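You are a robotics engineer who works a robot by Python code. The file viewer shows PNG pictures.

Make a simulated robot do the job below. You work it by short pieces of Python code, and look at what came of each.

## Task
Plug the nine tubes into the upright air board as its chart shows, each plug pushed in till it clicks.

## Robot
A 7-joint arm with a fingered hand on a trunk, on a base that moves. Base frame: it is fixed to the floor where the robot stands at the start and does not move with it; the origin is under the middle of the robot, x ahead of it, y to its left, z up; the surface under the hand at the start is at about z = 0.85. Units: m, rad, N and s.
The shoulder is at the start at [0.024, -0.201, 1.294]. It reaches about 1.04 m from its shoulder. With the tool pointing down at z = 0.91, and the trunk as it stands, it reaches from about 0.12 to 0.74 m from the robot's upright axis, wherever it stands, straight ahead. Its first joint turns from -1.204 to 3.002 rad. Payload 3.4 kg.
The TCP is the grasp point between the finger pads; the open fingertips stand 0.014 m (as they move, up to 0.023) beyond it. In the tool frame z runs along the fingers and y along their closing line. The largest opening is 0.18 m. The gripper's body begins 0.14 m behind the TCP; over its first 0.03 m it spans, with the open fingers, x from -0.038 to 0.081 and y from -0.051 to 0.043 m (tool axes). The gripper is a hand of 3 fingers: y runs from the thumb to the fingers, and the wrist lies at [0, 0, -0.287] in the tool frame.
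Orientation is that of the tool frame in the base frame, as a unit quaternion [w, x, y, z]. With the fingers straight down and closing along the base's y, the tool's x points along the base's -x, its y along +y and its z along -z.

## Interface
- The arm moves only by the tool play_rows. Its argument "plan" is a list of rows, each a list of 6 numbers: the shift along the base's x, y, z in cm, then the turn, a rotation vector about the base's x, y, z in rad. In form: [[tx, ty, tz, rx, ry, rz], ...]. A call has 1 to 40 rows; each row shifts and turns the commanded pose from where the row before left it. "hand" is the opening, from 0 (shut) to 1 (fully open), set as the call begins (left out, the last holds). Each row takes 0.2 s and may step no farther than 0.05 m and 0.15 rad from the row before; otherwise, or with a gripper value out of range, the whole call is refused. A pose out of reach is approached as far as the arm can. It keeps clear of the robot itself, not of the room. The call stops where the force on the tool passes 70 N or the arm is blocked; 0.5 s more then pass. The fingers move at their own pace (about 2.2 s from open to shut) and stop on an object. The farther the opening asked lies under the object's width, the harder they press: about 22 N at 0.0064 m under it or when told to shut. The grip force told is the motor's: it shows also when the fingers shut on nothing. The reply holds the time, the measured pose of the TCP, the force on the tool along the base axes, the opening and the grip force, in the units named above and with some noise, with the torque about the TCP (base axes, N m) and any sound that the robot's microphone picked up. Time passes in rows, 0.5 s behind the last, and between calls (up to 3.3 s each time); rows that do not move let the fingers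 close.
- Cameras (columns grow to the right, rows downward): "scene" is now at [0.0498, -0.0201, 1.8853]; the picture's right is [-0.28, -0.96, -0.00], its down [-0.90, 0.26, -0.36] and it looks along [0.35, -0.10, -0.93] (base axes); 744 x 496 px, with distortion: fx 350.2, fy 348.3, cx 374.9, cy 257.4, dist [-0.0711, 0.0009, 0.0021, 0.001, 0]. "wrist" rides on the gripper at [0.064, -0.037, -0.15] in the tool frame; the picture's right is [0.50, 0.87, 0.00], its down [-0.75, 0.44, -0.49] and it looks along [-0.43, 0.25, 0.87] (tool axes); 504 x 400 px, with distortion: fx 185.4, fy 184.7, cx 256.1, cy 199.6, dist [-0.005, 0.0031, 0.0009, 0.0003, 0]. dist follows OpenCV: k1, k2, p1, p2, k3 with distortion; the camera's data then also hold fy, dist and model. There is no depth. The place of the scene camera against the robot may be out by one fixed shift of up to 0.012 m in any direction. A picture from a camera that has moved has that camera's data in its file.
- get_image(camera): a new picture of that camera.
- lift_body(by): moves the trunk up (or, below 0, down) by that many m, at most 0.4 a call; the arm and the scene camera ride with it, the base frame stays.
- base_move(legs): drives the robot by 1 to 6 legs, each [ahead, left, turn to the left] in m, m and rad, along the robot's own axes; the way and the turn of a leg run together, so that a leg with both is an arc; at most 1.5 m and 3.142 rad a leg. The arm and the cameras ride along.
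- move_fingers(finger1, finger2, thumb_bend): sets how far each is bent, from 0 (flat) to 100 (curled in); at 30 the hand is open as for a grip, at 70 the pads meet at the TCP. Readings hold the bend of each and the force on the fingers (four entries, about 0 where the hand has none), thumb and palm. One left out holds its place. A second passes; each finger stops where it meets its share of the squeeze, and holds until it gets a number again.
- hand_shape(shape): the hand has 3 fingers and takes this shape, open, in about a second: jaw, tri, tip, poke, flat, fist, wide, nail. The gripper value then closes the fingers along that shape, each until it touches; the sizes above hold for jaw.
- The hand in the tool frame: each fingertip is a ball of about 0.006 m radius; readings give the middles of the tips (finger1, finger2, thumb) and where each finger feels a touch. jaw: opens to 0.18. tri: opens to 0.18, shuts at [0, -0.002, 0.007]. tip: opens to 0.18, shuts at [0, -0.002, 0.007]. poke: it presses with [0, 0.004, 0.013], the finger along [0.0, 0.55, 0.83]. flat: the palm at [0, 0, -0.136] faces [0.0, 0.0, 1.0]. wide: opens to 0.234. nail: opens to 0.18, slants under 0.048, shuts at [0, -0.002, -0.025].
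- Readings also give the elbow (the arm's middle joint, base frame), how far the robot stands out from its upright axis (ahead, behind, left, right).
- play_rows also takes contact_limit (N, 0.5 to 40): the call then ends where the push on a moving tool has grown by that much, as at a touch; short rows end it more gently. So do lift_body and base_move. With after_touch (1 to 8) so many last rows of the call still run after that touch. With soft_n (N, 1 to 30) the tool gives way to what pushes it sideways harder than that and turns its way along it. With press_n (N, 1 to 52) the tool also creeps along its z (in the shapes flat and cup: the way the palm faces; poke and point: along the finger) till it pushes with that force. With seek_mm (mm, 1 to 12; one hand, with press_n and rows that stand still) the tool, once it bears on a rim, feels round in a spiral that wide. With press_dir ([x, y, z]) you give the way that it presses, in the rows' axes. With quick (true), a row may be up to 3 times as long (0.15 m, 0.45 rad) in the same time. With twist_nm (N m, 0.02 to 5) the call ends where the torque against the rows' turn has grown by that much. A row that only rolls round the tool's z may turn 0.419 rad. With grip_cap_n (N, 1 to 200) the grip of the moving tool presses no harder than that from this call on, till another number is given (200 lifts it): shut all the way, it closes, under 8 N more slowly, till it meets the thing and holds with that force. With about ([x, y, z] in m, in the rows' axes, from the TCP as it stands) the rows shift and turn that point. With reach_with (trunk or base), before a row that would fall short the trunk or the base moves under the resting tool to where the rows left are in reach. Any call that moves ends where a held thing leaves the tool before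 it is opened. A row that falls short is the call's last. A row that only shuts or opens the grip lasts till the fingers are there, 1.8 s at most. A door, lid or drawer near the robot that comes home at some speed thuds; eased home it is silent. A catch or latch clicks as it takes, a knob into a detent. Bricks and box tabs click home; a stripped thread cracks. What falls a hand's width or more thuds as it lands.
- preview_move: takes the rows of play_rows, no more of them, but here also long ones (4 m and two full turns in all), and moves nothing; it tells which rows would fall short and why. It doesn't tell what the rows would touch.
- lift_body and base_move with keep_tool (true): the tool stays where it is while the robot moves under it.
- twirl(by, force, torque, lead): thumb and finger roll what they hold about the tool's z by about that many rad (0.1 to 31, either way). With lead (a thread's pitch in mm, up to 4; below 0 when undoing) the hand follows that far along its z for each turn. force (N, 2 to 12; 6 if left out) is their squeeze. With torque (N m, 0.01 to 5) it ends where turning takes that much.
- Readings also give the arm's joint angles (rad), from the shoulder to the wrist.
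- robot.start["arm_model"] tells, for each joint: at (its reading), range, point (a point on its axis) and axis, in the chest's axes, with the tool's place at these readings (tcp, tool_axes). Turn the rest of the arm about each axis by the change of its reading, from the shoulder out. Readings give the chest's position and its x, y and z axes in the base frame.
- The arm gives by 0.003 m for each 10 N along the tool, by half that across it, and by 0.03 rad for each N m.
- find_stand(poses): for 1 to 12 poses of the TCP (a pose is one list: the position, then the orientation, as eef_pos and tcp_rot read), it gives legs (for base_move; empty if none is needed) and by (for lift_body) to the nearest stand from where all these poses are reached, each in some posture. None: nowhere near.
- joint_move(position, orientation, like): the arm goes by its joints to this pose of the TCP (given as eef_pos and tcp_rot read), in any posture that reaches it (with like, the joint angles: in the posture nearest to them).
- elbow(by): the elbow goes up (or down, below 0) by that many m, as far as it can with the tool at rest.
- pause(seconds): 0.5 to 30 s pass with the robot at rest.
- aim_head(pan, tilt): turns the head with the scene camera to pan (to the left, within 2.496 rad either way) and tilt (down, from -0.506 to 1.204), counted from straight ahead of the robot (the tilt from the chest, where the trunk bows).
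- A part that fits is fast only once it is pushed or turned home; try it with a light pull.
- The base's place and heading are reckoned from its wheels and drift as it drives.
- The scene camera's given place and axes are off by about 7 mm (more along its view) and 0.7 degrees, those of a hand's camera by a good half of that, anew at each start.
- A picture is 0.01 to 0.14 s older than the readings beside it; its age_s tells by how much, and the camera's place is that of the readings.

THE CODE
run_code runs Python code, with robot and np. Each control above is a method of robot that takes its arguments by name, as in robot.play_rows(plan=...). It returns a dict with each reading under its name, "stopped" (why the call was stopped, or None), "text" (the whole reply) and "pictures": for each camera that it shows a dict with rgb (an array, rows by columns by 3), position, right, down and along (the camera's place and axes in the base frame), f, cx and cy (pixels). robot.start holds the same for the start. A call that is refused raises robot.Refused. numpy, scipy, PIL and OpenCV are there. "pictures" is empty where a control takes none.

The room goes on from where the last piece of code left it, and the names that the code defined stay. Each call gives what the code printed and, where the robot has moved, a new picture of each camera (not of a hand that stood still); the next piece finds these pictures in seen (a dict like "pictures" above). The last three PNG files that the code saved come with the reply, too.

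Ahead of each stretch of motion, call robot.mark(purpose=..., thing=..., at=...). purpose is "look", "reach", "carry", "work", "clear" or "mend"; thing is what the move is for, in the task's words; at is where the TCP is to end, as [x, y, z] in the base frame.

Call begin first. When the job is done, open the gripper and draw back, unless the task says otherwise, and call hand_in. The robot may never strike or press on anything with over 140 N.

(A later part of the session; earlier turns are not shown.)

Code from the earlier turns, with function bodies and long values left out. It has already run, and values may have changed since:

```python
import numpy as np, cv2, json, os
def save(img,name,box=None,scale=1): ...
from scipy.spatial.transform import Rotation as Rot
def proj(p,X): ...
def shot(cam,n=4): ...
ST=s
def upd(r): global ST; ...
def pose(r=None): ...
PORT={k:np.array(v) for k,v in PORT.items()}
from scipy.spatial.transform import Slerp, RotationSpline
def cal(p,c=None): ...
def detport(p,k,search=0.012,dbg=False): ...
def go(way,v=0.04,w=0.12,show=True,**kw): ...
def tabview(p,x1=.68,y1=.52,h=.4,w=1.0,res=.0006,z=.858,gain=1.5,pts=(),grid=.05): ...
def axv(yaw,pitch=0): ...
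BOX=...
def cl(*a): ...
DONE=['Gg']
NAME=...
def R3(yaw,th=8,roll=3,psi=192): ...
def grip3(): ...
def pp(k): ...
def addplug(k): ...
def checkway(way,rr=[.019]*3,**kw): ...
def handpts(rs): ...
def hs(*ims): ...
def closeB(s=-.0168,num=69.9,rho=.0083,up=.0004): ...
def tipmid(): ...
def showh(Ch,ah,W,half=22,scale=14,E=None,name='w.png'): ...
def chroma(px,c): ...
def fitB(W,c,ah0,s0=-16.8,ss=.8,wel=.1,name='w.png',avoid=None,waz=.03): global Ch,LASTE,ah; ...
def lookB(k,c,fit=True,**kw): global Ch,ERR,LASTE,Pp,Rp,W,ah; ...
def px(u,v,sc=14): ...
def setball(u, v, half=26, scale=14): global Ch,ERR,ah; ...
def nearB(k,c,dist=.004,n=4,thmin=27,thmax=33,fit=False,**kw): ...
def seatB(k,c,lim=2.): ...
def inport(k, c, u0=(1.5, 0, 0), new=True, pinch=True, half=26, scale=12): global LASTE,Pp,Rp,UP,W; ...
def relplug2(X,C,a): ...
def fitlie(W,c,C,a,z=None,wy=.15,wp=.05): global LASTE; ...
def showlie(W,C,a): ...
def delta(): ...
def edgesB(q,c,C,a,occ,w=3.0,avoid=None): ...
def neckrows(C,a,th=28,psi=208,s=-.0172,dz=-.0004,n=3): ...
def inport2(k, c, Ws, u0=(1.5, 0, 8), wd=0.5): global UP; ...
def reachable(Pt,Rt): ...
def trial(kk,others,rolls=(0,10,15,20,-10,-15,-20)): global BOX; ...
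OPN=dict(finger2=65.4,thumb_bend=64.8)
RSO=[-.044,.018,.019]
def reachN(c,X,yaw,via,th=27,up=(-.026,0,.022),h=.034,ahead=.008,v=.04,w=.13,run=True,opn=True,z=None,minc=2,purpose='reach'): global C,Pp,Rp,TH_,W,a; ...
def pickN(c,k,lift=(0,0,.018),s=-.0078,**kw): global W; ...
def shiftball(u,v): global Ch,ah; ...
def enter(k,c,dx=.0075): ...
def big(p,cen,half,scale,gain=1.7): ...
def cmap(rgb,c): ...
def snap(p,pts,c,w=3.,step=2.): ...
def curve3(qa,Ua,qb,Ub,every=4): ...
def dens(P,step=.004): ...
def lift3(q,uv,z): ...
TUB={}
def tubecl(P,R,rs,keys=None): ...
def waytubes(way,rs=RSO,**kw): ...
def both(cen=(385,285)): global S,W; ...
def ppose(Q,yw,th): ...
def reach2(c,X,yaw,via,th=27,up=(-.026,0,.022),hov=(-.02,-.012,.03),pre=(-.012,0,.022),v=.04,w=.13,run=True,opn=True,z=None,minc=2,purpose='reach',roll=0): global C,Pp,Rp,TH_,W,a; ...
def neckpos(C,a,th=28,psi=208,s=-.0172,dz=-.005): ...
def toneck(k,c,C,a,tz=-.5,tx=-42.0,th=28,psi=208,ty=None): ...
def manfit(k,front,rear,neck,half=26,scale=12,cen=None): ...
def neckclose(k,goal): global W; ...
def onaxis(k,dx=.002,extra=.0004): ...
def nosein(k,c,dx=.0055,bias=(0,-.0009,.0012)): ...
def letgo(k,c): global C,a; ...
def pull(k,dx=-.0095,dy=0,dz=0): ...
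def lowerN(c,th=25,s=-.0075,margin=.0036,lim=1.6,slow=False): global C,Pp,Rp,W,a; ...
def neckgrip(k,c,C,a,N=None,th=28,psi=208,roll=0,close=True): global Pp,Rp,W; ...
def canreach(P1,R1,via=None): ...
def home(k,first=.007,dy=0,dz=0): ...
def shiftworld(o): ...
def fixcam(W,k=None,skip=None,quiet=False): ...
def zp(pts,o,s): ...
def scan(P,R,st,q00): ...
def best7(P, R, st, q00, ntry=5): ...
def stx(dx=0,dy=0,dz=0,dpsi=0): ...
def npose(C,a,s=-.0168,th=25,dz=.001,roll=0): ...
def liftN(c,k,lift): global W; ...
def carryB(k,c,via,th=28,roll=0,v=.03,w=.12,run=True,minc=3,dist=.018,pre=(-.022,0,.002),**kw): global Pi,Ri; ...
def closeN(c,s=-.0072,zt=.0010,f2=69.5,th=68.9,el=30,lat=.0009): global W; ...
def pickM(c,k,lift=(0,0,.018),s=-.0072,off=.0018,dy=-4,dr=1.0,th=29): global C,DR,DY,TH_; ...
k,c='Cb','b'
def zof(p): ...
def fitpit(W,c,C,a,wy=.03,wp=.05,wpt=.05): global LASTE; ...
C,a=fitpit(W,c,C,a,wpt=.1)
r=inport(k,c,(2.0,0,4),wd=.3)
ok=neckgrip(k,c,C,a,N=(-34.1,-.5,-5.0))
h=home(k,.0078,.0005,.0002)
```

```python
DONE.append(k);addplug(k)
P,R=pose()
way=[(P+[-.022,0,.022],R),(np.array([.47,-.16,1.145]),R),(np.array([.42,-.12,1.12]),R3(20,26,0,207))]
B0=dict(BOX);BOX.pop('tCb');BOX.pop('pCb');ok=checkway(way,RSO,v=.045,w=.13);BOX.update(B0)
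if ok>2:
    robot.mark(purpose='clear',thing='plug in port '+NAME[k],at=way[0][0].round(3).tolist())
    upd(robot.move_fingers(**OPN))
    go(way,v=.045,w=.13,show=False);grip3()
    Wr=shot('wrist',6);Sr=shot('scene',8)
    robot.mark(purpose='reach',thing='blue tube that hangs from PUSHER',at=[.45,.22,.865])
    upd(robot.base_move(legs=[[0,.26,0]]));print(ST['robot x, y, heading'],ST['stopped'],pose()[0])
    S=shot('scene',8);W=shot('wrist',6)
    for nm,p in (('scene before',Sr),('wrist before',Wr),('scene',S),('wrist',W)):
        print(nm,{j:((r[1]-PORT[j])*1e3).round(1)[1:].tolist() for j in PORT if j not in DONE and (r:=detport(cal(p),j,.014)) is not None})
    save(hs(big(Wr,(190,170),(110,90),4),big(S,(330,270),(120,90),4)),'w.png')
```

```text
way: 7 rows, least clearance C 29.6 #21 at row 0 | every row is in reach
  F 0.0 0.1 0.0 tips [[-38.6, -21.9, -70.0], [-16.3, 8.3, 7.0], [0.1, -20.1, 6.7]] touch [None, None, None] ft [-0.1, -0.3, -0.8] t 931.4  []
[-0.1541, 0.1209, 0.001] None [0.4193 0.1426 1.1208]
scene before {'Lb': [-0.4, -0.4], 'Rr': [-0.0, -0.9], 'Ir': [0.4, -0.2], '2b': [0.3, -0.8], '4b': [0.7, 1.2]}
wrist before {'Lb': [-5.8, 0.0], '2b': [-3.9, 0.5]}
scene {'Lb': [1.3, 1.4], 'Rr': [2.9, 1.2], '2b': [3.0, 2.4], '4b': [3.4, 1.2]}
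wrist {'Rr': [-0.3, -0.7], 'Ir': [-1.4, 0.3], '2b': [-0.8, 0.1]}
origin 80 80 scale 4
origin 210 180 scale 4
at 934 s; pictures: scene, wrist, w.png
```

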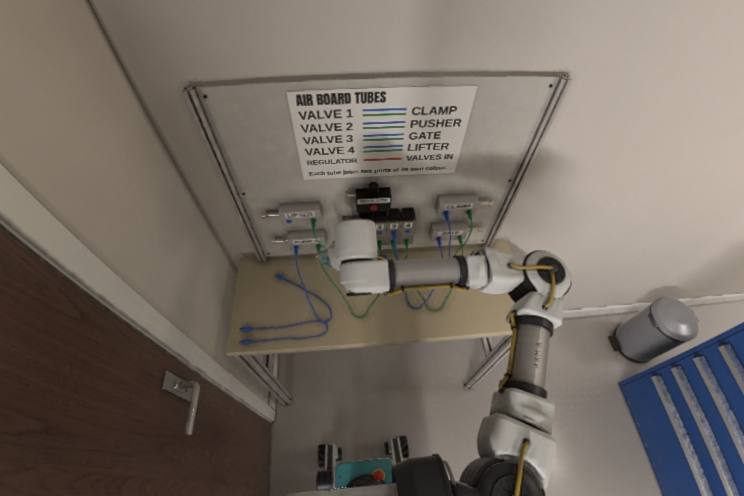

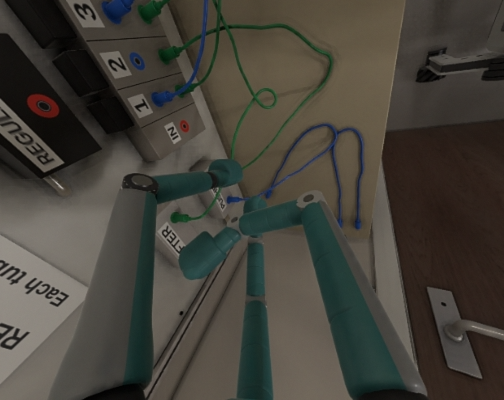

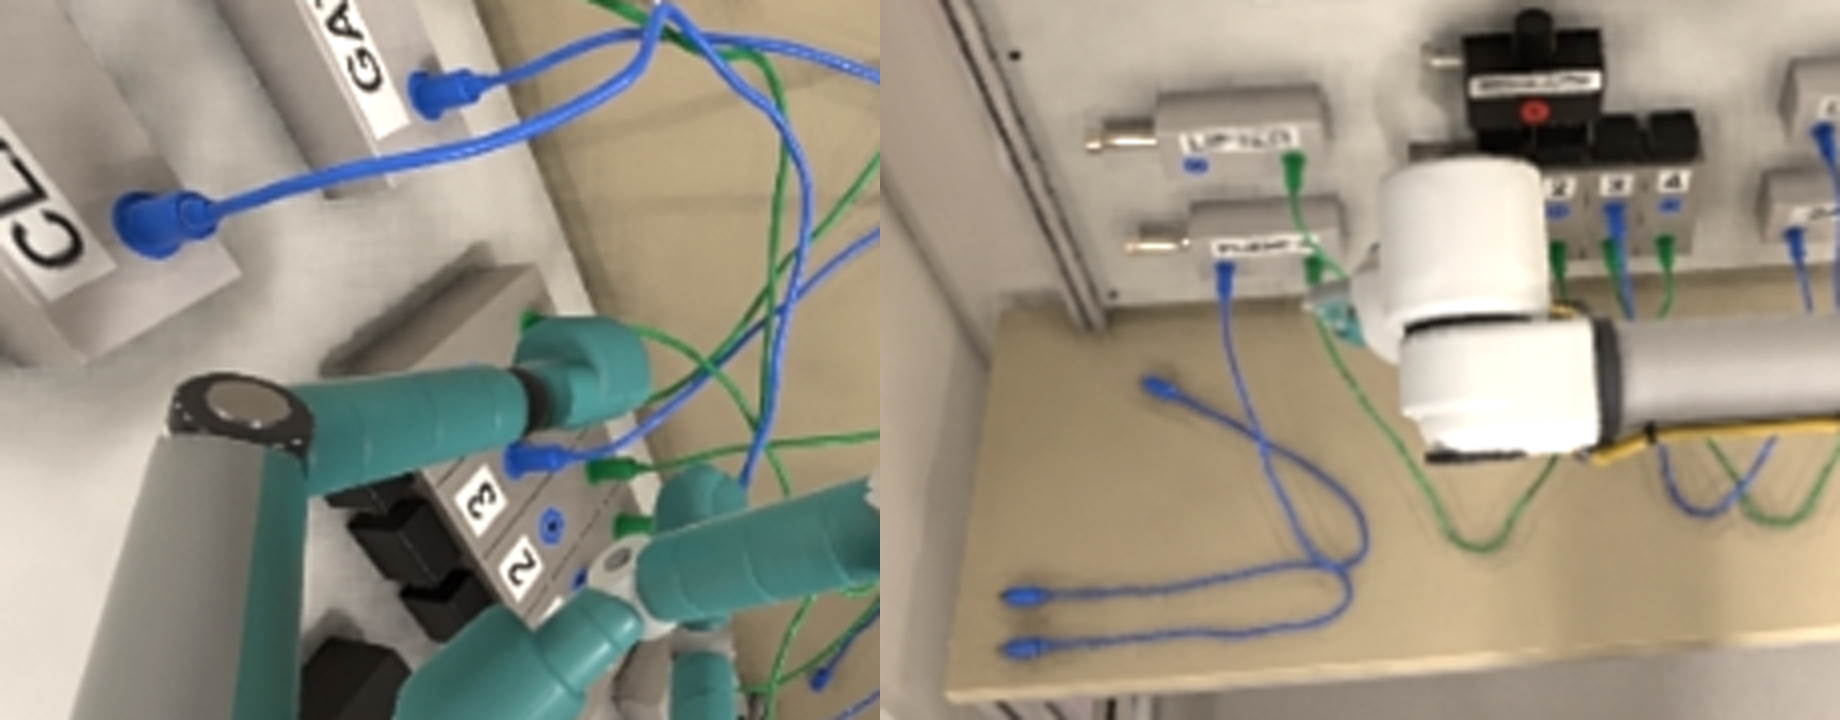

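```python
import inspect
shiftworld([.0012,.003,0])
W=shot('wrist',6);S=shot('scene',8)
for nm,p in (('S',S),('W',W)):
    for j in ['2b','4b','Lb','Ir','Rr']:
        r=detport(cal(p),j,.014)
        if r is not None: print(nm,j,((r[1]-PORT[j])*1e3).round(1))
print({k:v.round(4).tolist() for k,v in PORT.items()})
print(BOX)
save(tabview(cal(S),x1=.68,y1=.56,h=.44,w=.66,res=.0006),'t.png')
save(cv2.resize(np.clip(W['rgb']*1.6,0,255).astype(np.uint8),None,fx=2,fy=2,interpolation=cv2.INTER_CUBIC),'w.png')
save(cv2.resize(np.clip(S['rgb']*1.3,0,255).astype(np.uint8),None,fx=2,fy=2,interpolation=cv2.INTER_CUBIC),'s.png')
```

```text
S 2b [ 0.  -0.1  0.7]
S 4b [ 0.   0.  -0.3]
S Lb [ 0.  -1.3  0.1]
S Rr [ 0.  -0.2 -0.1]
W 2b [ 0.  -4.  -0.9]
W Ir [ 0.  -4.1 -0.8]
W Rr [ 0.  -3.4 -1.2]
{'Lb': [0.591, 0.2892, 1.1046], 'Lg': [0.5908, 0.2172, 1.1047], 'Pb': [0.591, 0.2892, 0.9751], 'Pg': [0.5908, 0.2174, 0.9751], 'Cb': [0.5897, -0.1793, 1.1044], 'Cg': [0.5895, -0.2514, 1.1044], 'Gb': [0.5897, -0.1795, 0.9746], 'Gg': [0.5895, -0.2514, 0.9746], 'Rr': [0.5903, 0.0383, 1.1428], 'Ir': [0.5905, 0.1107, 0.9991], '1b': [0.5903, 0.0638, 1.0228], '1g': [0.5903, 0.0639, 0.9755], '2b': [0.5902, 0.0189, 1.0228], '2g': [0.5902, 0.0189, 0.9752], '3b': [0.5901, -0.0261, 1.0228], '3g': [0.5901, -0.0259, 0.9749], '4b': [0.5899, -0.0711, 1.0228], '4g': [0.5899, -0.071, 0.9749]}
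{'board': ([0.6368, -0.4221, 0.85], [0.6998, 0.4479, 1.53]), 'valves': ([0.5888, -0.09309999999999999, 0.956], [0.6398, 0.13390000000000002, 1.075]), 'sol': ([0.5948, -0.08909999999999998, 1.075], [0.6398, 0.0829, 1.105]), 'reg': ([0.5888, -0.010100000000000001, 1.128], [0.6398, 0.0869, 1.2]), 'L': ([0.5888, 0.19390000000000002, 1.091], [0.6398, 0.3679, 1.146]), 'P': ([0.5888, 0.19390000000000002, 0.962], [0.6398, 0.3679, 1.017]), 'C': ([0.5888, -0.3321, 1.091], [0.6398, -0.1541, 1.146]), 'G': ([0.5888, -0.3321, 0.962], [0.6398, -0.1541, 1.017]), 'wall': ([-1.0002, 0.5729, 0.0], [0.9998000000000001, 0.6979, 2.0]), 'pGg': ([0.5554597461184058, -0.25786378287491046, 0.9681418138897808], [0.5894597461184058, -0.24486378287491048, 0.9811418138897807]), 'tGg': ([0.5194597461184058, -0.25936378287491046, 0.9606418138897808], [0.5554597461184058, -0.24336378287491048, 0.9776418138897808]), 'p3g': ([0.5560591977493379, -0.03244953353246012, 0.9683824335526798], [0.5900591977493379, -0.019449533532460123, 0.9813824335526797]), 't3g': ([0.5200591977493378, -0.033949533532460115, 0.9608824335526798], [0.5560591977493379, -0.01794953353246012, 0.9778824335526798]), 'p2g': ([0.5561888258679218, 0.012381049850315108, 0.9686552307108087], [0.5901888258679219, 0.025381049850315106, 0.9816552307108086]), 't2g': ([0.5201888258679219, 0.010881049850315107, 0.9611552307108087], [0.5561888258679218, 0.026881049850315107, 0.9781552307108087]), 'postL': ([0.5998, 0.39790000000000003, 0.85], [0.6598, 0.4379, 1.5]), 'postR': ([0.5998, -0.4021, 0.85], [0.6598, -0.3621, 1.5]), 'pPg': ([0.5568150717245208, 0.21086197091584646, 0.9686102275380577], [0.5908150717245209, 0.22386197091584648, 0.9816102275380576]), 'tPg': ([0.5208150717245208, 0.20936197091584646, 0.9611102275380576], [0.5568150717245208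, 0.22536197091584648, 0.9781102275380577]), 'pGb': ([0.555667521550498, -0.18600673569213255, 0.9681379230299083], [0.5896675215504981, -0.17300673569213254, 0.9811379230299082]), 'tGb': ([0.519667521550498, -0.18750673569213255, 0.9606379230299082], [0.555667521550498, -0.17150673569213254, 0.9776379230299083]), 'p3b': ([0.556058699342003, -0.03262190270535431, 1.0162705993183454], [0.5900586993420031, -0.019621902705354313, 1.0292705993183453]), 't3b': ([0.5200586993420031, -0.034121902705354305, 1.0087705993183453], [0.556058699342003, -0.018121902705354312, 1.0257705993183452]), 'pLg': ([0.556814620429408, 0.21070589503197734, 1.0981549346074868], [0.590814620429408, 0.22370589503197735, 1.1111549346074867]), 'tLg': ([0.5348, 0.2059, 1.092], [0.5568000000000001, 0.22590000000000002, 1.108]), 'p4g': ([0.5559290503826203, -0.07745969366913064, 0.9684268954120852], [0.5899290503826203, -0.06445969366913062, 0.981426895412085]), 't4g': ([0.5199290503826204, -0.07895969366913061, 0.9609268954120851], [0.5559290503826203, -0.06295969366913062, 0.9779268954120851]), 'pPb': ([0.5570228335932164, 0.2827143273340829, 0.968647831703419], [0.5910228335932164, 0.2957143273340829, 0.9816478317034188]), 'tPb': ([0.5210228335932163, 0.2812143273340829, 0.9611478317034189], [0.5570228335932164, 0.29721432733408293, 0.9781478317034189]), 'pCg': ([0.5554597410104632, -0.2578655494055656, 1.0978844606727491], [0.5894597410104633, -0.2448655494055656, 1.110884460672749]), 'tCg': ([0.5194597410104632, -0.2593655494055656, 1.090384460672749], [0.5554597410104632, -0.2433655494055656, 1.107384460672749]), 'p1g': ([0.5563190447519089, 0.05741594351661419, 0.9690289582186936], [0.5903190447519089, 0.07041594351661419, 0.9820289582186935]), 't1g': ([0.5203190447519089, 0.05591594351661419, 0.9615289582186936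], [0.5563190447519089, 0.07191594351661419, 0.9785289582186936]), 'p1b': ([0.5563187547099983, 0.057315635433773326, 1.0162633186970653], [0.5903187547099983, 0.07031563543377332, 1.0292633186970652]), 't1b': ([0.5203187547099982, 0.055815635433773325, 1.0087633186970653], [0.5563187547099983, 0.07181563543377333, 1.0257633186970652]), 'pCb': ([0.5556682505553792, -0.18575461667301257, 1.097924513047812], [0.5896682505553792, -0.17275461667301256, 1.1109245130478118]), 'tCb': ([0.5196682505553792, -0.18725461667301257, 1.0904245130478118], [0.5556682505553792, -0.17125461667301256, 1.1074245130478118])}
at 934 s; pictures: t.png, w.png, s.png
```

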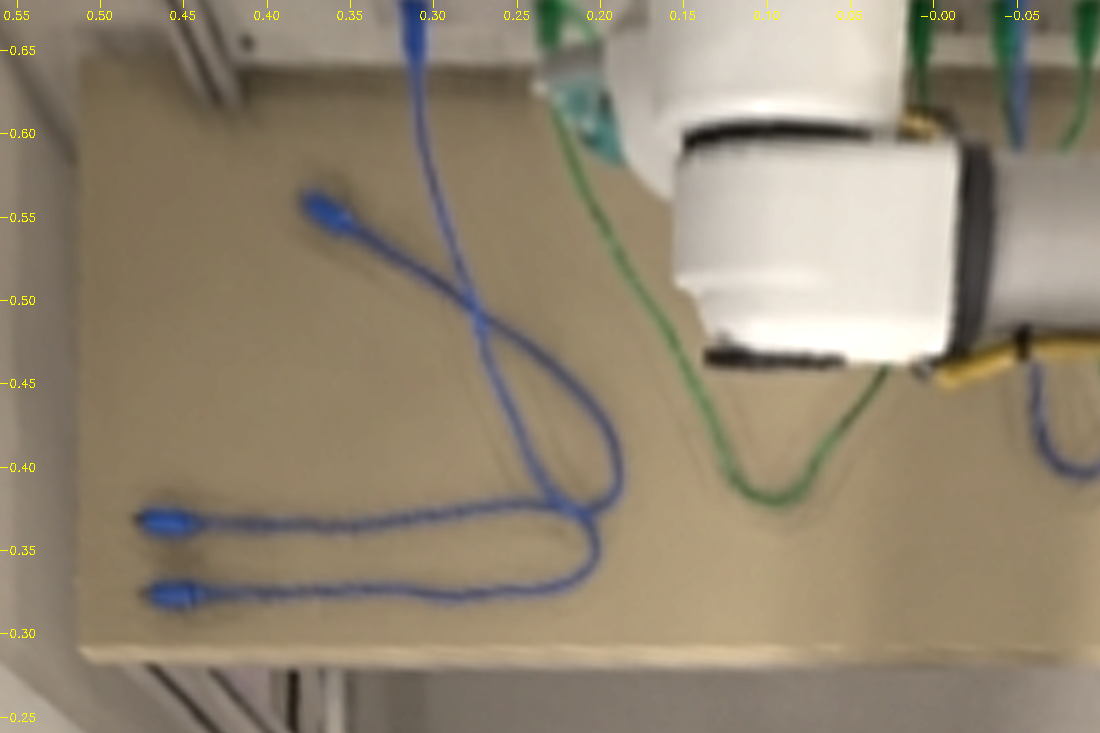

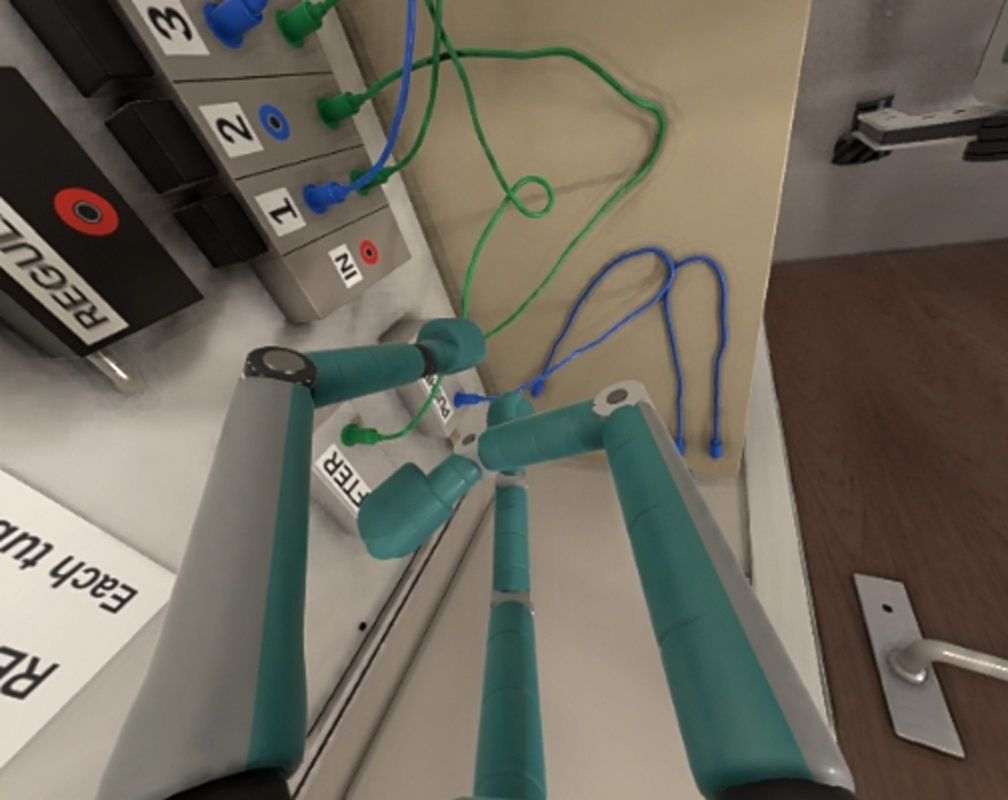

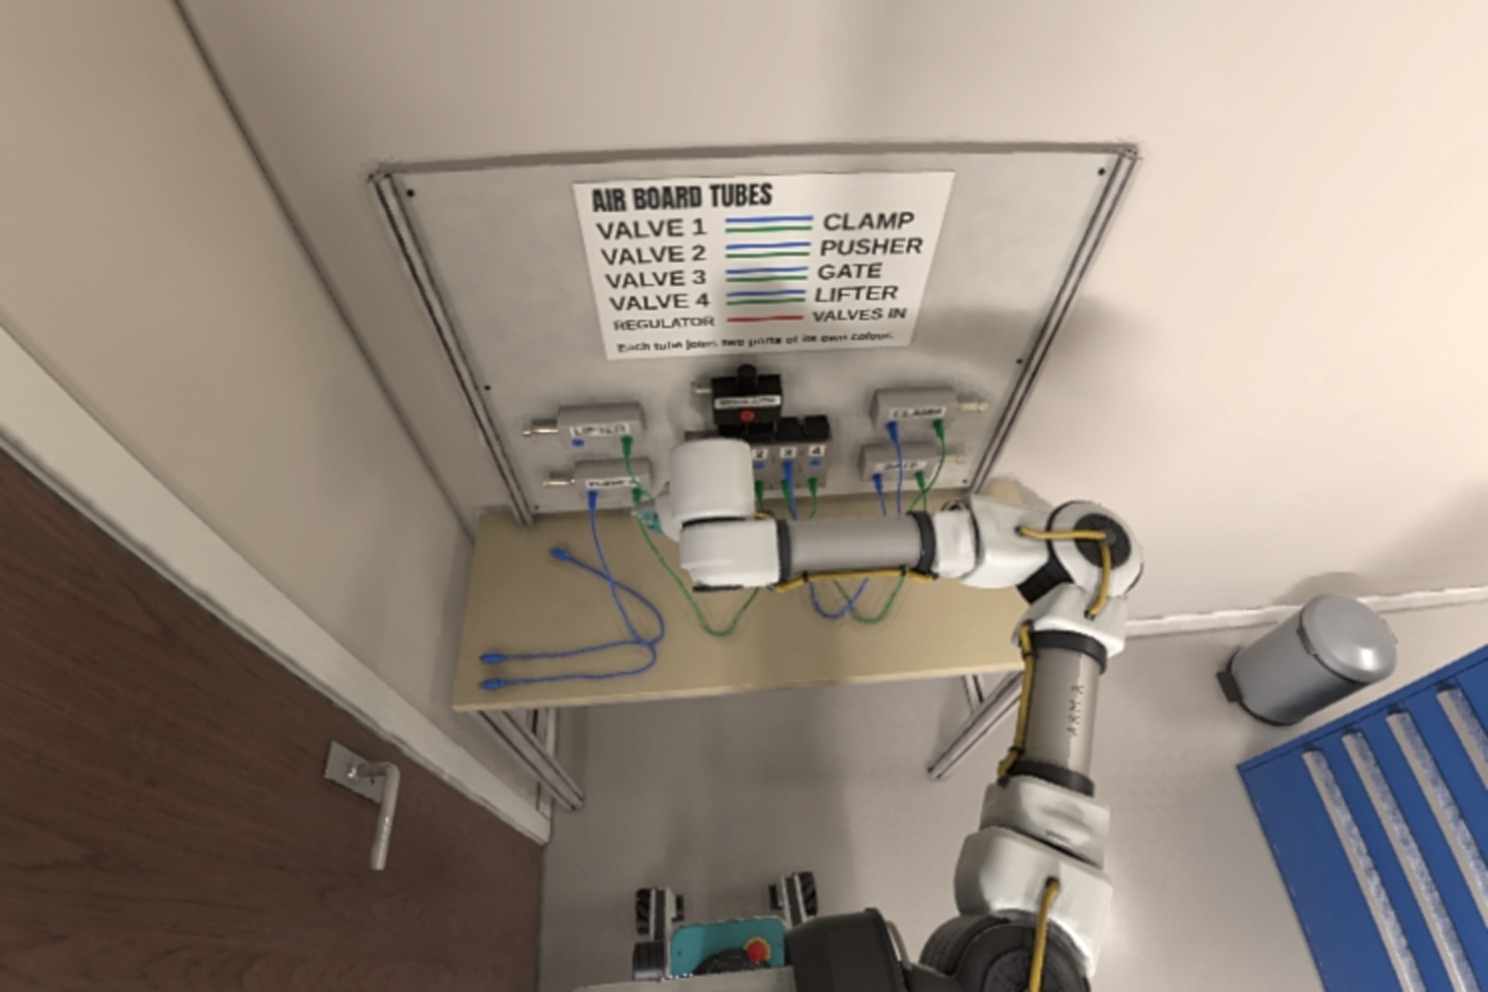

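```python
def ovl(p,box,sc,keys=None,gain=1.5,extra=None):
    x0,y0,x1,y1=box;q=cal(p)
    im=cv2.resize(np.clip(p['rgb'][y0:y1,x0:x1]*gain,0,255).astype(np.uint8),None,fx=sc,fy=sc,interpolation=cv2.INTER_CUBIC)
    D=dict(TUB);D.update(extra or {})
    for k_,T in D.items():
        if keys is not None and k_ not in keys: continue
        U=(proj(q,np.array(T))-[x0,y0]+.5)*sc-.5
        for u in U[::3]:
            if np.isfinite(u).all() and abs(u).max()<5000: cv2.circle(im,(int(u[0]),int(u[1])),1,(255,0,255),-1)
        u=U[len(U)//2]
        if np.isfinite(u).all() and abs(u).max()<5000: cv2.putText(im,k_,(int(u[0])+4,int(u[1])),0,.45,(255,255,0),1)
    return im
save(ovl(W,(130,0,400,260),4),'w.png');save(ovl(S,(225,205,445,360),5),'s.png')
for k_,T in TUB.items(): print(k_,len(T),T[::max(1,len(T)//6)].round(3).tolist())
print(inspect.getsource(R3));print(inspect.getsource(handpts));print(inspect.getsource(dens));print(RSO)
```

```text
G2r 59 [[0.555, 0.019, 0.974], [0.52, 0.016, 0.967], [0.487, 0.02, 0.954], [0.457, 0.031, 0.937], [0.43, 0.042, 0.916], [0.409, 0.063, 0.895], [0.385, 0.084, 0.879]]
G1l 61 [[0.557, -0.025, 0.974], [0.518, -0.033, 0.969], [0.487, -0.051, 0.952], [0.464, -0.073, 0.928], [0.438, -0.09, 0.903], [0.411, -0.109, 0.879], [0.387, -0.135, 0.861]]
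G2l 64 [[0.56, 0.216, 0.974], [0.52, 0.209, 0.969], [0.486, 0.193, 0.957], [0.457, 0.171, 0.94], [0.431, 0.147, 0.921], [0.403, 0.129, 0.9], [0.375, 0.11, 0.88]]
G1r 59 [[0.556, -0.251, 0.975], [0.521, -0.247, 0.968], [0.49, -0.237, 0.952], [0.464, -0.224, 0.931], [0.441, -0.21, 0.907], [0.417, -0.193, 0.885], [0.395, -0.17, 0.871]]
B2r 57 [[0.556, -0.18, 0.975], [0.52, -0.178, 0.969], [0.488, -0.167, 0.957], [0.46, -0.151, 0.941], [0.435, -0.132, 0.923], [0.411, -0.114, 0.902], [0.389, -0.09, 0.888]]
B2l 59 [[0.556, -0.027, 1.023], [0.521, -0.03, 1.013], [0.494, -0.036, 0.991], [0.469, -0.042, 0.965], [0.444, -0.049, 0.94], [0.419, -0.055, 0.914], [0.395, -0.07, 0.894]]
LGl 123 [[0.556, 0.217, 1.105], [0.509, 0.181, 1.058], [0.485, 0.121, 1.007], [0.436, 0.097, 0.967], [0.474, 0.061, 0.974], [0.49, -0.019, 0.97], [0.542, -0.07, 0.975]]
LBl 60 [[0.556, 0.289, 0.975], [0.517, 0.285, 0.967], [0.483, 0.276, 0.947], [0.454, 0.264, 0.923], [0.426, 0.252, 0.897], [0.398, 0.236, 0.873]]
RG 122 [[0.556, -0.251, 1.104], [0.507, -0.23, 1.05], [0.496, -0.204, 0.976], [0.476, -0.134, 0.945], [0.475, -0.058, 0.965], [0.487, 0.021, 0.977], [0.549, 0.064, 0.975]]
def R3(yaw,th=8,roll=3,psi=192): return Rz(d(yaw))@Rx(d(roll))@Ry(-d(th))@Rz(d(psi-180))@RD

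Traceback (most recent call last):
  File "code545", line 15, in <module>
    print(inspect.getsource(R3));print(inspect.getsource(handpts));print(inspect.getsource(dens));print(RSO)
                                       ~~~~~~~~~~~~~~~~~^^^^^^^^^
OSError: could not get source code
at 934 s; pictures: w.png, s.png
```

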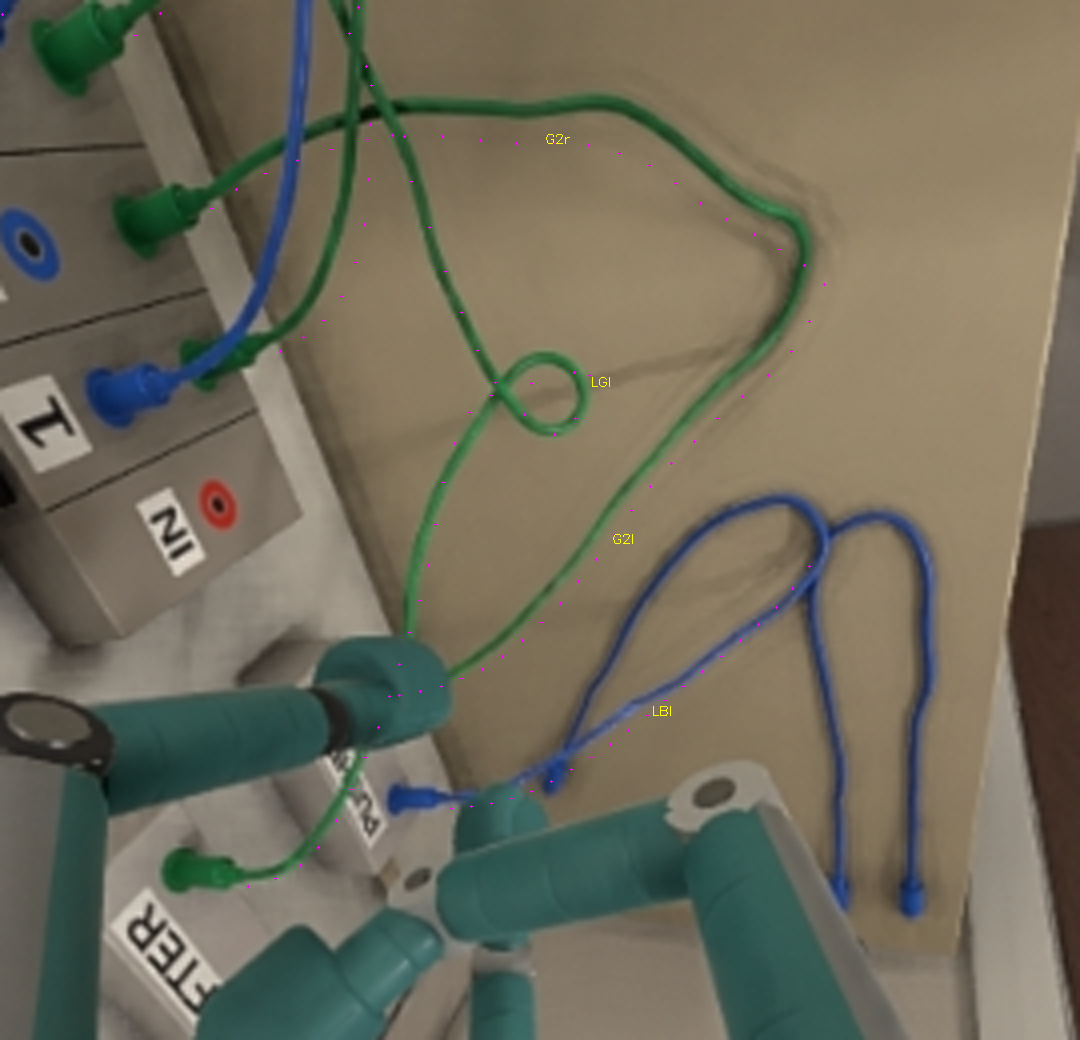

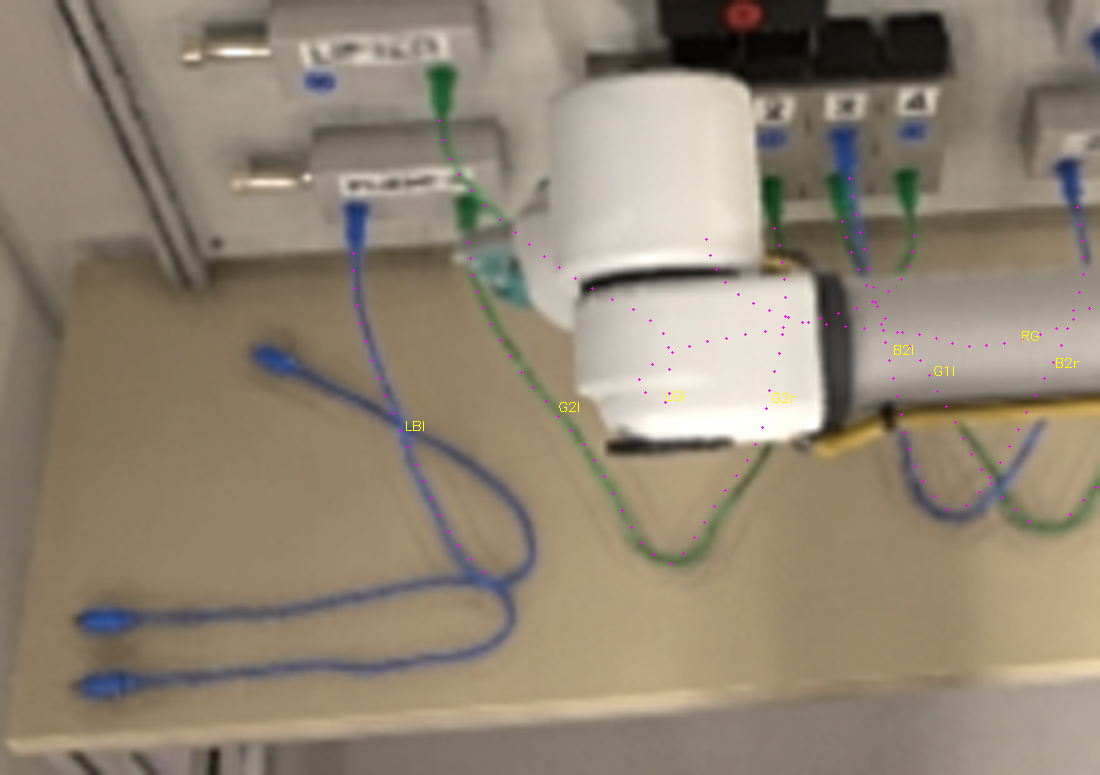

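```python
qw,qs=cal(W),cal(S)
Uw=snap(W,zp([(700,672),(770,620),(812,580),(826,545),(812,512),(780,498),(730,515),(680,556),(640,612),(605,675),(578,730)],(130,0),4),'b',w=2.,step=1.5)
Us=snap(S,zp([(400,420),(420,480),(450,545),(480,580),(508,583),(530,560),(524,515),(490,472),(450,443),(400,416),(350,390),(300,366)],(225,205),5),'b',w=1.5,step=1.)
np.set_printoptions(suppress=True,linewidth=150)
cv=curve3(qw,Uw,qs,Us,every=5);print(cv.round(1))
print(RSO)
for Q in [(.43,.20),(.44,.21),(.45,.22),(.46,.232)]:
    for yw in (20,35,50,65):
        for th in (15,29):
            P_,R_=ppose([Q[0],Q[1],.857],yw,th);t=tubecl(P_,R_,RSO)
            print(Q,yw,th,cl(P_,R_,RSO),{k_:v for k_,v in t.items() if v[0]<25})
```

```text
[[304.  166.6 418.2 222.2 948.3   0.   65.2]
 [310.  162.2 421.6 250.4 883.1   0.   77.1]
 [316.  157.8 410.2 245.  875.6   0.   87.5]
 [321.9 153.3 399.1 240.  867.3   0.1  96.9]
 [327.9 148.5 387.8 233.  861.8   0.   99.9]
 [332.9 143.4 370.1 184.7 946.6   0.   96.4]
 [335.1 136.5 374.6 212.6 853.4   0.   76.6]
 [333.4 129.5 375.7 190.7 873.3   0.1  35.2]
 [328.  125.1 387.9 191.3 845.1   0.6  12.6]
 [320.8 125.1 401.2 189.4 845.1   0.3   5.4]
 [313.4 127.4 415.7 191.9 845.4   0.2   4.4]
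 [306.9 131.  429.2 197.2 846.4   0.    5.7]
 [301.1 136.2 441.9 205.9 848.6   0.    7.8]
 [296.1 141.8 453.8 216.8 849.8   0.    8.9]
 [291.6 147.9 465.8 229.5 851.    0.    9.2]
 [287.4 154.2 478.  244.3 851.    0.    9.8]
 [284.1 161.  488.6 260.6 852.6   0.   10. ]
 [280.6 167.7 500.3 277.4 854.5   0.    9.3]
 [276.7 174.1 517.5 300.  848.2   0.    8.7]
 [273.7 181.  529.5 320.2 850.6   0.1  11. ]]
[-0.044, 0.018, 0.019]
(0.43, 0.2) 20 15 tPg 67.9 #0 {'G2l': (-6.0, 54), 'LBl': (4.3, 30)}
(0.43, 0.2) 20 29 tPg 87.6 #0 {'G2l': (-9.2, 53), 'LBl': (7.0, 29)}
(0.43, 0.2) 35 15 tPg 69.5 #0 {'G2l': (-0.8, 54), 'LBl': (6.5, 29)}
(0.43, 0.2) 35 29 tPg 86.9 #0 {'G2l': (-5.4, 54), 'LGl': (22.0, 58), 'LBl': (9.7, 27)}
(0.43, 0.2) 50 15 tPg 56.7 #55 {'G2l': (-1.9, 57), 'LGl': (20.0, 72), 'LBl': (9.4, 27)}
(0.43, 0.2) 50 29 tPg 75.9 #55 {'G2l': (0.6, 54), 'LGl': (15.2, 60), 'LBl': (13.4, 26)}
(0.43, 0.2) 65 15 tPg 44.1 #55 {'G2l': (-6.5, 57), 'LGl': (4.3, 72), 'LBl': (13.3, 26)}
(0.43, 0.2) 65 29 tPg 61.7 #55 {'G2l': (-5.2, 13), 'LGl': (11.4, 61), 'LBl': (17.2, 25)}
(0.44, 0.21) 20 15 tPg 58.1 #0 {'G2l': (-3.6, 55), 'LBl': (-5.0, 30)}
(0.44, 0.21) 20 29 tPg 77.1 #0 {'G2l': (-12.4, 54), 'LBl': (-1.6, 29)}
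(0.44, 0.21) 35 15 tPg 56.8 #55 {'G2l': (-3.4, 57), 'LBl': (-2.1, 29)}
(0.44, 0.21) 35 29 tPg 76.1 #55 {'G2l': (-3.1, 54), 'LBl': (2.7, 29)}
(0.44, 0.21) 50 15 tPg 43.6 #55 {'G2l': (-4.7, 57), 'LGl': (15.6, 72), 'LBl': (2.1, 29)}
(0.44, 0.21) 50 29 tPg 62.5 #55 {'G2l': (0.4, 57), 'LGl': (13.9, 72), 'LBl': (6.9, 27)}
(0.44, 0.21) 65 15 tPg 31.8 #55 {'G2l': (-6.8, 57), 'LGl': (-2.5, 72), 'LBl': (6.8, 27)}
(0.44, 0.21) 65 29 tPg 48.6 #55 {'G2l': (-3.5, 15), 'LGl': (0.5, 72), 'LBl': (12.4, 26)}
(0.45, 0.22) 20 15 tPg 48.6 #0 {'G2l': (-7.6, 57), 'LBl': (-9.4, 31)}
(0.45, 0.22) 20 29 tPg 67.3 #0 {'G2l': (-11.6, 55), 'LBl': (-8.7, 30)}
(0.45, 0.22) 35 15 tPg 43.7 #55 {'G2l': (-6.3, 57), 'LBl': (-10.4, 30)}
(0.45, 0.22) 35 29 tPg 62.7 #55 {'G2l': (-5.7, 57), 'LBl': (-5.6, 29)}
(0.45, 0.22) 50 15 tPg 31.1 #55 {'G2l': (-6.5, 58), 'LGl': (14.3, 72), 'LBl': (-6.2, 29)}
(0.45, 0.22) 50 29 tPg 49.3 #55 {'G2l': (-2.1, 57), 'LGl': (1.6, 72), 'LBl': (-0.0, 29)}
(0.45, 0.22) 65 15 tPg 19.6 #57 {'G2l': (-12.0, 58), 'LGl': (-9.6, 72), 'LBl': (-0.7, 29)}
(0.45, 0.22) 65 29 tPg 36.0 #55 {'G2l': (-2.3, 15), 'LGl': (-11.0, 72), 'LBl': (6.1, 27)}
(0.46, 0.232) 20 15 tPg 40.5 #0 {'G2l': (-12.0, 57), 'LBl': (-0.2, 31)}
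(0.46, 0.232) 20 29 tPg 57.7 #0 {'G2l': (-8.3, 55), 'LBl': (-2.4, 30)}
(0.46, 0.232) 35 15 tPg 29.8 #57 {'G2l': (-9.3, 58), 'LBl': (-1.9, 31)}
(0.46, 0.232) 35 29 tPg 48.5 #55 {'G2l': (-10.9, 57), 'LGl': (22.6, 72), 'LBl': (-7.0, 30)}
(0.46, 0.232) 50 15 tPg 17.4 #57 {'G2l': (-12.8, 58), 'LGl': (10.5, 72), 'LBl': (-6.1, 30)}
(0.46, 0.232) 50 29 tPg 35.6 #55 {'G2l': (-5.6, 58), 'LGl': (-7.0, 72), 'LBl': (-7.4, 29)}
(0.46, 0.232) 65 15 tPg 7.9 #57 {'G2l': (-10.7, 58), 'LGl': (-15.6, 72), 'LBl': (-7.4, 29)}
(0.46, 0.232) 65 29 tPg 23.7 #55 {'G2l': (-4.1, 58), 'LGl': (-18.6, 72), 'LBl': (-2.5, 29)}
at 934 s; pictures: none, as the robot has not moved
```

```python
P,R=pose()
Q=np.array([.438,.205,.8535])
for yw,th in [(48,29),(52,29),(55,25),(50,33)]:
    Pq,Rq=ppose(Q,yw,th);print(yw,th,cl(Pq,Rq,RSO),{k_:v for k_,v in tubecl(Pq,Rq,RSO).items() if v[0]<25})
Pq,Rq=ppose(Q+[0,0,.004],51,29);aq=axv(51);lq=np.cross([0,0,1],aq)
sl=Slerp([0,1],Rot.from_matrix([R,Rq]))
for v1,v2 in [((-.045,.012,.14),(-.02,.008,.06)),((-.03,.02,.14),(-.02,.01,.06)),((-.045,.02,.14),(-.03,.012,.06))]:
    M=np.array([aq,lq,[0,0,1]])
    way=[(Pq+np.array(v1)@M,sl(.75).as_matrix()),(Pq+np.array(v2)@M,sl(.98).as_matrix()),(Pq+np.array([-.008,.002,.022])@M,Rq)]
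    print([w_[0].round(3) for w_ in way]);checkway(way,RSO,v=.04,w=.12);waytubes(way,RSO,v=.04,w=.12)
```

```text
48 29 tPg 70.1 #55 {'G2l': (1.9, 57), 'LGl': (16.9, 60), 'LBl': (9.4, 27)}
52 29 tPg 66.5 #55 {'G2l': (2.6, 57), 'LGl': (14.7, 72), 'LBl': (10.5, 27)}
55 25 tPg 58.2 #55 {'G2l': (1.3, 57), 'LGl': (7.1, 72), 'LBl': (10.3, 27)}
50 33 tPg 73.9 #55 {'G2l': (3.2, 57), 'LGl': (12.5, 60), 'LBl': (11.0, 27)}
[array([0.394, 0.171, 1.002]), array([0.413, 0.188, 0.922]), array([0.425, 0.194, 0.884])]
  way: 9 rows, least clearance tPg 69.9 #54 at row 8 | every row is in reach
  tubes {'G2l': (-9.8, 51, 7), 'LGl': (17.7, 58, 8), 'LBl': (22.1, 23, 8)}
[array([0.397, 0.188, 1.002]), array([0.411, 0.189, 0.922]), array([0.425, 0.194, 0.884])]
  way: 9 rows, least clearance tPg 69.9 #54 at row 8 | every row is in reach
  tubes {'G2l': (-9.9, 51, 7), 'LGl': (17.7, 58, 8), 'LBl': (22.1, 23, 8)}
[array([0.388, 0.176, 1.002]), array([0.403, 0.183, 0.922]), array([0.425, 0.194, 0.884])]
  way: 9 rows, least clearance tPg 69.9 #54 at row 8 | every row is in reach
  tubes {'G2l': (-9.7, 51, 7), 'LGl': (17.7, 58, 8), 'LBl': (22.1, 23, 8)}
at 934 s; pictures: scene, wrist
```

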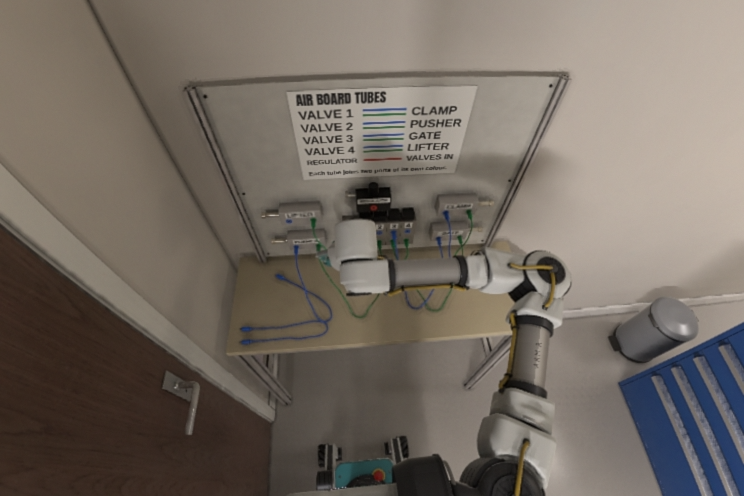

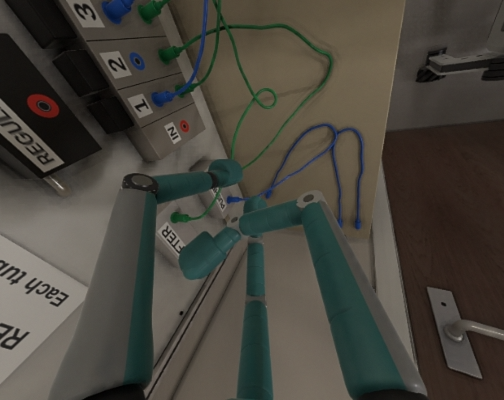

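```python
best=[]
for l1 in (.012,.02,.028):
  for a1 in (-.025,-.012,0):
    for l2 in (.008,.014,.02):
      for a2 in (-.012,-.004,.003):
        way=[(Pq+np.array((-.035,.022,.14))@M,sl(.75).as_matrix()),(Pq+np.array((a1,l1,.06))@M,sl(.98).as_matrix()),(Pq+np.array([a2,l2,.02])@M,Rq)]
        pts=[way[1][0]+(way[2][0]-way[1][0])*t for t in (0,.33,.66,1)]+[way[2][0]+(Pq-way[2][0])*t for t in (.33,.66)]
        m=min(min(v[0] for v in tubecl(p_,Rq,RSO,keys=['G2l','LBl','LGl']).values()) for p_ in pts)
        best.append((m,l1,a1,l2,a2))
best.sort(reverse=True);print(best[:6])
m,l1,a1,l2,a2=best[0]
way=[(Pq+np.array((-.035,.022,.14))@M,sl(.75).as_matrix()),(Pq+np.array((a1,l1,.06))@M,sl(.98).as_matrix()),(Pq+np.array([a2,l2,.02])@M,Rq)]
checkway(way,RSO,v=.04,w=.12);waytubes(way,RSO,v=.04,w=.12)
```

```text
[(-9.0, 0.028, 0, 0.014, 0.003), (-9.0, 0.028, -0.012, 0.014, 0.003), (-9.0, 0.028, -0.025, 0.014, 0.003), (-9.0, 0.02, 0, 0.014, 0.003), (-9.0, 0.02, -0.012, 0.014, 0.003), (-9.0, 0.02, -0.025, 0.014, 0.003)]
  way: 9 rows, least clearance tPg 61.9 #55 at row 8 | every row is in reach
  tubes {'G2l': (-9.0, 53, 8), 'LBl': (6.0, 21, 7)}
at 934 s; pictures: scene, wrist
```

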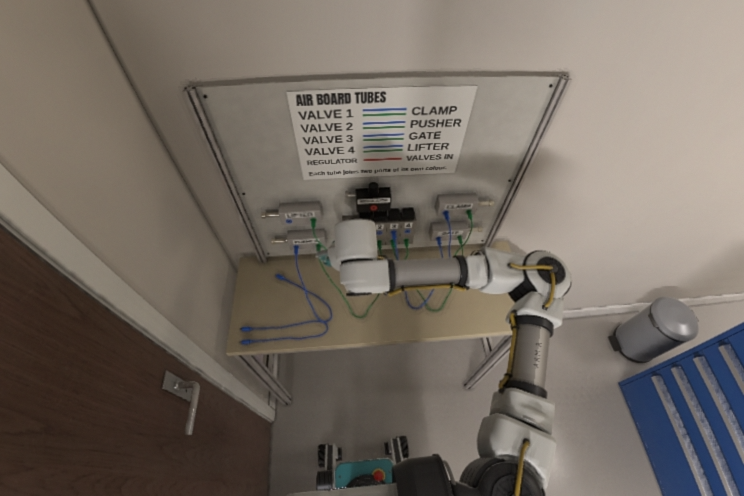

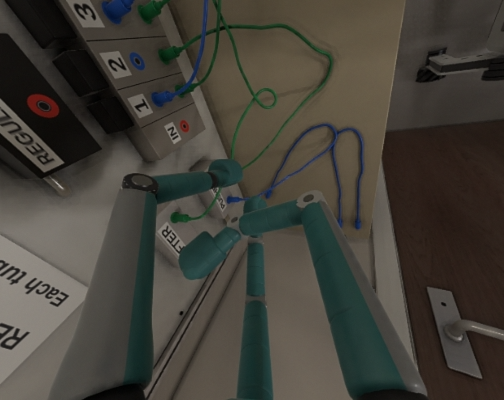

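```python
H=handpts(RSO);X=Pq+H[:,:3]@Rq.T
for i in range(len(H)): 
    if X[i,2]<1.02: print(i,((X[i]-Q)@M.T*1e3).round(0),round(H[i,3]*1e3,1),X[i].round(3))
print(((TUB['G2l'][::4]-Q)@M.T*1e3).round(0))
```

```text
0 [-4. -1. 91.] 9.0 [0.436 0.201 0.944]
1 [-5. -1. 85.] 9.0 [0.436 0.2   0.938]
2 [-6. -1. 78.] 9.0 [0.435 0.199 0.932]
3 [-8. -1. 72.] 9.0 [0.434 0.199 0.925]
4 [-9. -0. 65.] 9.0 [0.433 0.198 0.919]
5 [-10.  -0.  59.] 9.0 [0.432 0.197 0.913]
6 [-11.  -0.  53.] 9.0 [0.431 0.196 0.906]
7 [-11.  -0.  53.] 9.0 [0.431 0.196 0.906]
8 [-21.   0.  52.] 9.5 [0.424 0.189 0.906]
9 [-31.   1.  52.] 10.0 [0.418 0.181 0.905]
10 [-41.   1.  51.] 10.5 [0.411 0.174 0.905]
11 [-51.   2.  50.] 11.0 [0.405 0.167 0.904]
12 [-61.   2.  50.] 11.5 [0.398 0.159 0.903]
13 [-71.   3.  49.] 12.0 [0.391 0.152 0.903]
14 [-71.   3.  49.] 12.0 [0.391 0.152 0.903]
15 [-77.   3.  60.] 12.3 [0.387 0.147 0.913]
16 [-84.   3.  70.] 12.7 [0.383 0.142 0.924]
17 [-91.   3.  81.] 13.0 [0.379 0.136 0.934]
18 [-97.   3.  91.] 13.3 [0.375 0.131 0.945]
19 [-104.    3.  102.] 13.7 [0.371 0.126 0.955]
20 [-110.    3.  112.] 14.0 [0.366 0.121 0.966]
21 [ 3. 16.  7.] 6.5 [0.427 0.217 0.86 ]
22 [ 2. 19. 12.] 6.8 [0.425 0.218 0.865]
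23 [ 1. 21. 16.] 7.0 [0.422 0.219 0.87 ]
24 [ 0. 24. 21.] 7.2 [0.42  0.22  0.875]
25 [-0. 26. 26.] 7.5 [0.417 0.221 0.88 ]
26 [-1. 29. 31.] 7.8 [0.415 0.222 0.885]
27 [-2. 31. 36.] 8.0 [0.412 0.223 0.889]
28 [-2. 31. 36.] 8.0 [0.412 0.223 0.889]
29 [-4. 35. 44.] 8.7 [0.408 0.224 0.898]
30 [-6. 38. 53.] 9.3 [0.404 0.225 0.906]
31 [-8. 42. 61.] 10.0 [0.4   0.225 0.914]
32 [-10.  46.  69.] 10.7 [0.396 0.226 0.923]
33 [-12.  49.  77.] 11.3 [0.392 0.227 0.931]
34 [-14.  53.  86.] 12.0 [0.388 0.228 0.939]
35 [-14.  53.  86.] 12.0 [0.388 0.228 0.939]
36 [-21.  50.  95.] 12.3 [0.386 0.22  0.948]
37 [-29.  46. 104.] 12.7 [0.384 0.212 0.957]
38 [-36.  43. 113.] 13.0 [0.382 0.204 0.967]
39 [-44.  40. 122.] 13.3 [0.38  0.196 0.976]
40 [-51.  36. 131.] 13.7 [0.378 0.188 0.985]
41 [-59.  33. 141.] 14.0 [0.375 0.18  0.994]
42 [  2. -16.   6.] 6.5 [0.452 0.196 0.86 ]
43 [  1. -19.  11.] 6.8 [0.453 0.194 0.864]
44 [ -0. -21.  16.] 7.0 [0.454 0.191 0.869]
45 [ -1. -24.  20.] 7.2 [0.456 0.189 0.874]
46 [ -2. -27.  25.] 7.5 [0.457 0.186 0.879]
47 [ -4. -29.  30.] 7.8 [0.459 0.184 0.883]
48 [ -5. -32.  35.] 8.0 [0.46  0.181 0.888]
49 [ -5. -32.  35.] 8.0 [0.46  0.181 0.888]
50 [ -7. -36.  43.] 8.7 [0.461 0.177 0.896]
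51 [ -9. -40.  51.] 9.3 [0.463 0.173 0.904]
52 [-11. -43.  59.] 10.0 [0.464 0.169 0.912]
53 [-14. -47.  67.] 10.7 [0.466 0.165 0.92 ]
54 [-16. -51.  75.] 11.3 [0.468 0.161 0.928]
55 [-18. -55.  83.] 12.0 [0.469 0.156 0.937]
56 [-18. -55.  83.] 12.0 [0.469 0.156 0.937]
57 [-26. -51.  92.] 12.3 [0.462 0.153 0.946]
58 [-33. -47. 102.] 12.7 [0.454 0.15  0.955]
59 [-40. -44. 111.] 13.0 [0.447 0.146 0.964]
60 [-47. -40. 120.] 13.3 [0.439 0.143 0.974]
61 [-55. -37. 130.] 13.7 [0.432 0.14  0.983]
62 [-62. -33. 139.] 14.0 [0.425 0.136 0.992]
63 [-108.    3.  125.] 24.0 [0.368 0.123 0.978]
64 [-68.  26. 147.] 24.0 [0.375 0.169 1.001]
65 [-70. -26. 146.] 24.0 [0.414 0.134 0.999]
66 [-118.    3.  142.] 24.0 [0.362 0.115 0.996]
67 [-77.  26. 165.] 24.0 [0.369 0.161 1.018]
68 [-80. -26. 163.] 24.0 [0.408 0.127 1.017]
69 [-127.    3.  160.] 24.0 [0.356 0.108 1.013]
72 [-123.  -63.  128.] 20.0 [0.409 0.07  0.981]
[[  85.  -88.  120.]
 [  73.  -76.  119.]
 [  61.  -66.  117.]
 [  49.  -57.  114.]
 [  35.  -50.  109.]
 [  21.  -45.  103.]
 [   7.  -40.   97.]
 [  -7.  -38.   90.]
 [ -21.  -35.   83.]
 [ -36.  -34.   76.]
 [ -49.  -31.   68.]
 [ -62.  -27.   59.]
 [ -75.  -22.   51.]
 [ -87.  -17.   42.]
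 [-100.  -12.   34.]
 [-114.  -11.   27.]]
at 934 s; pictures: none, as the robot has not moved
```

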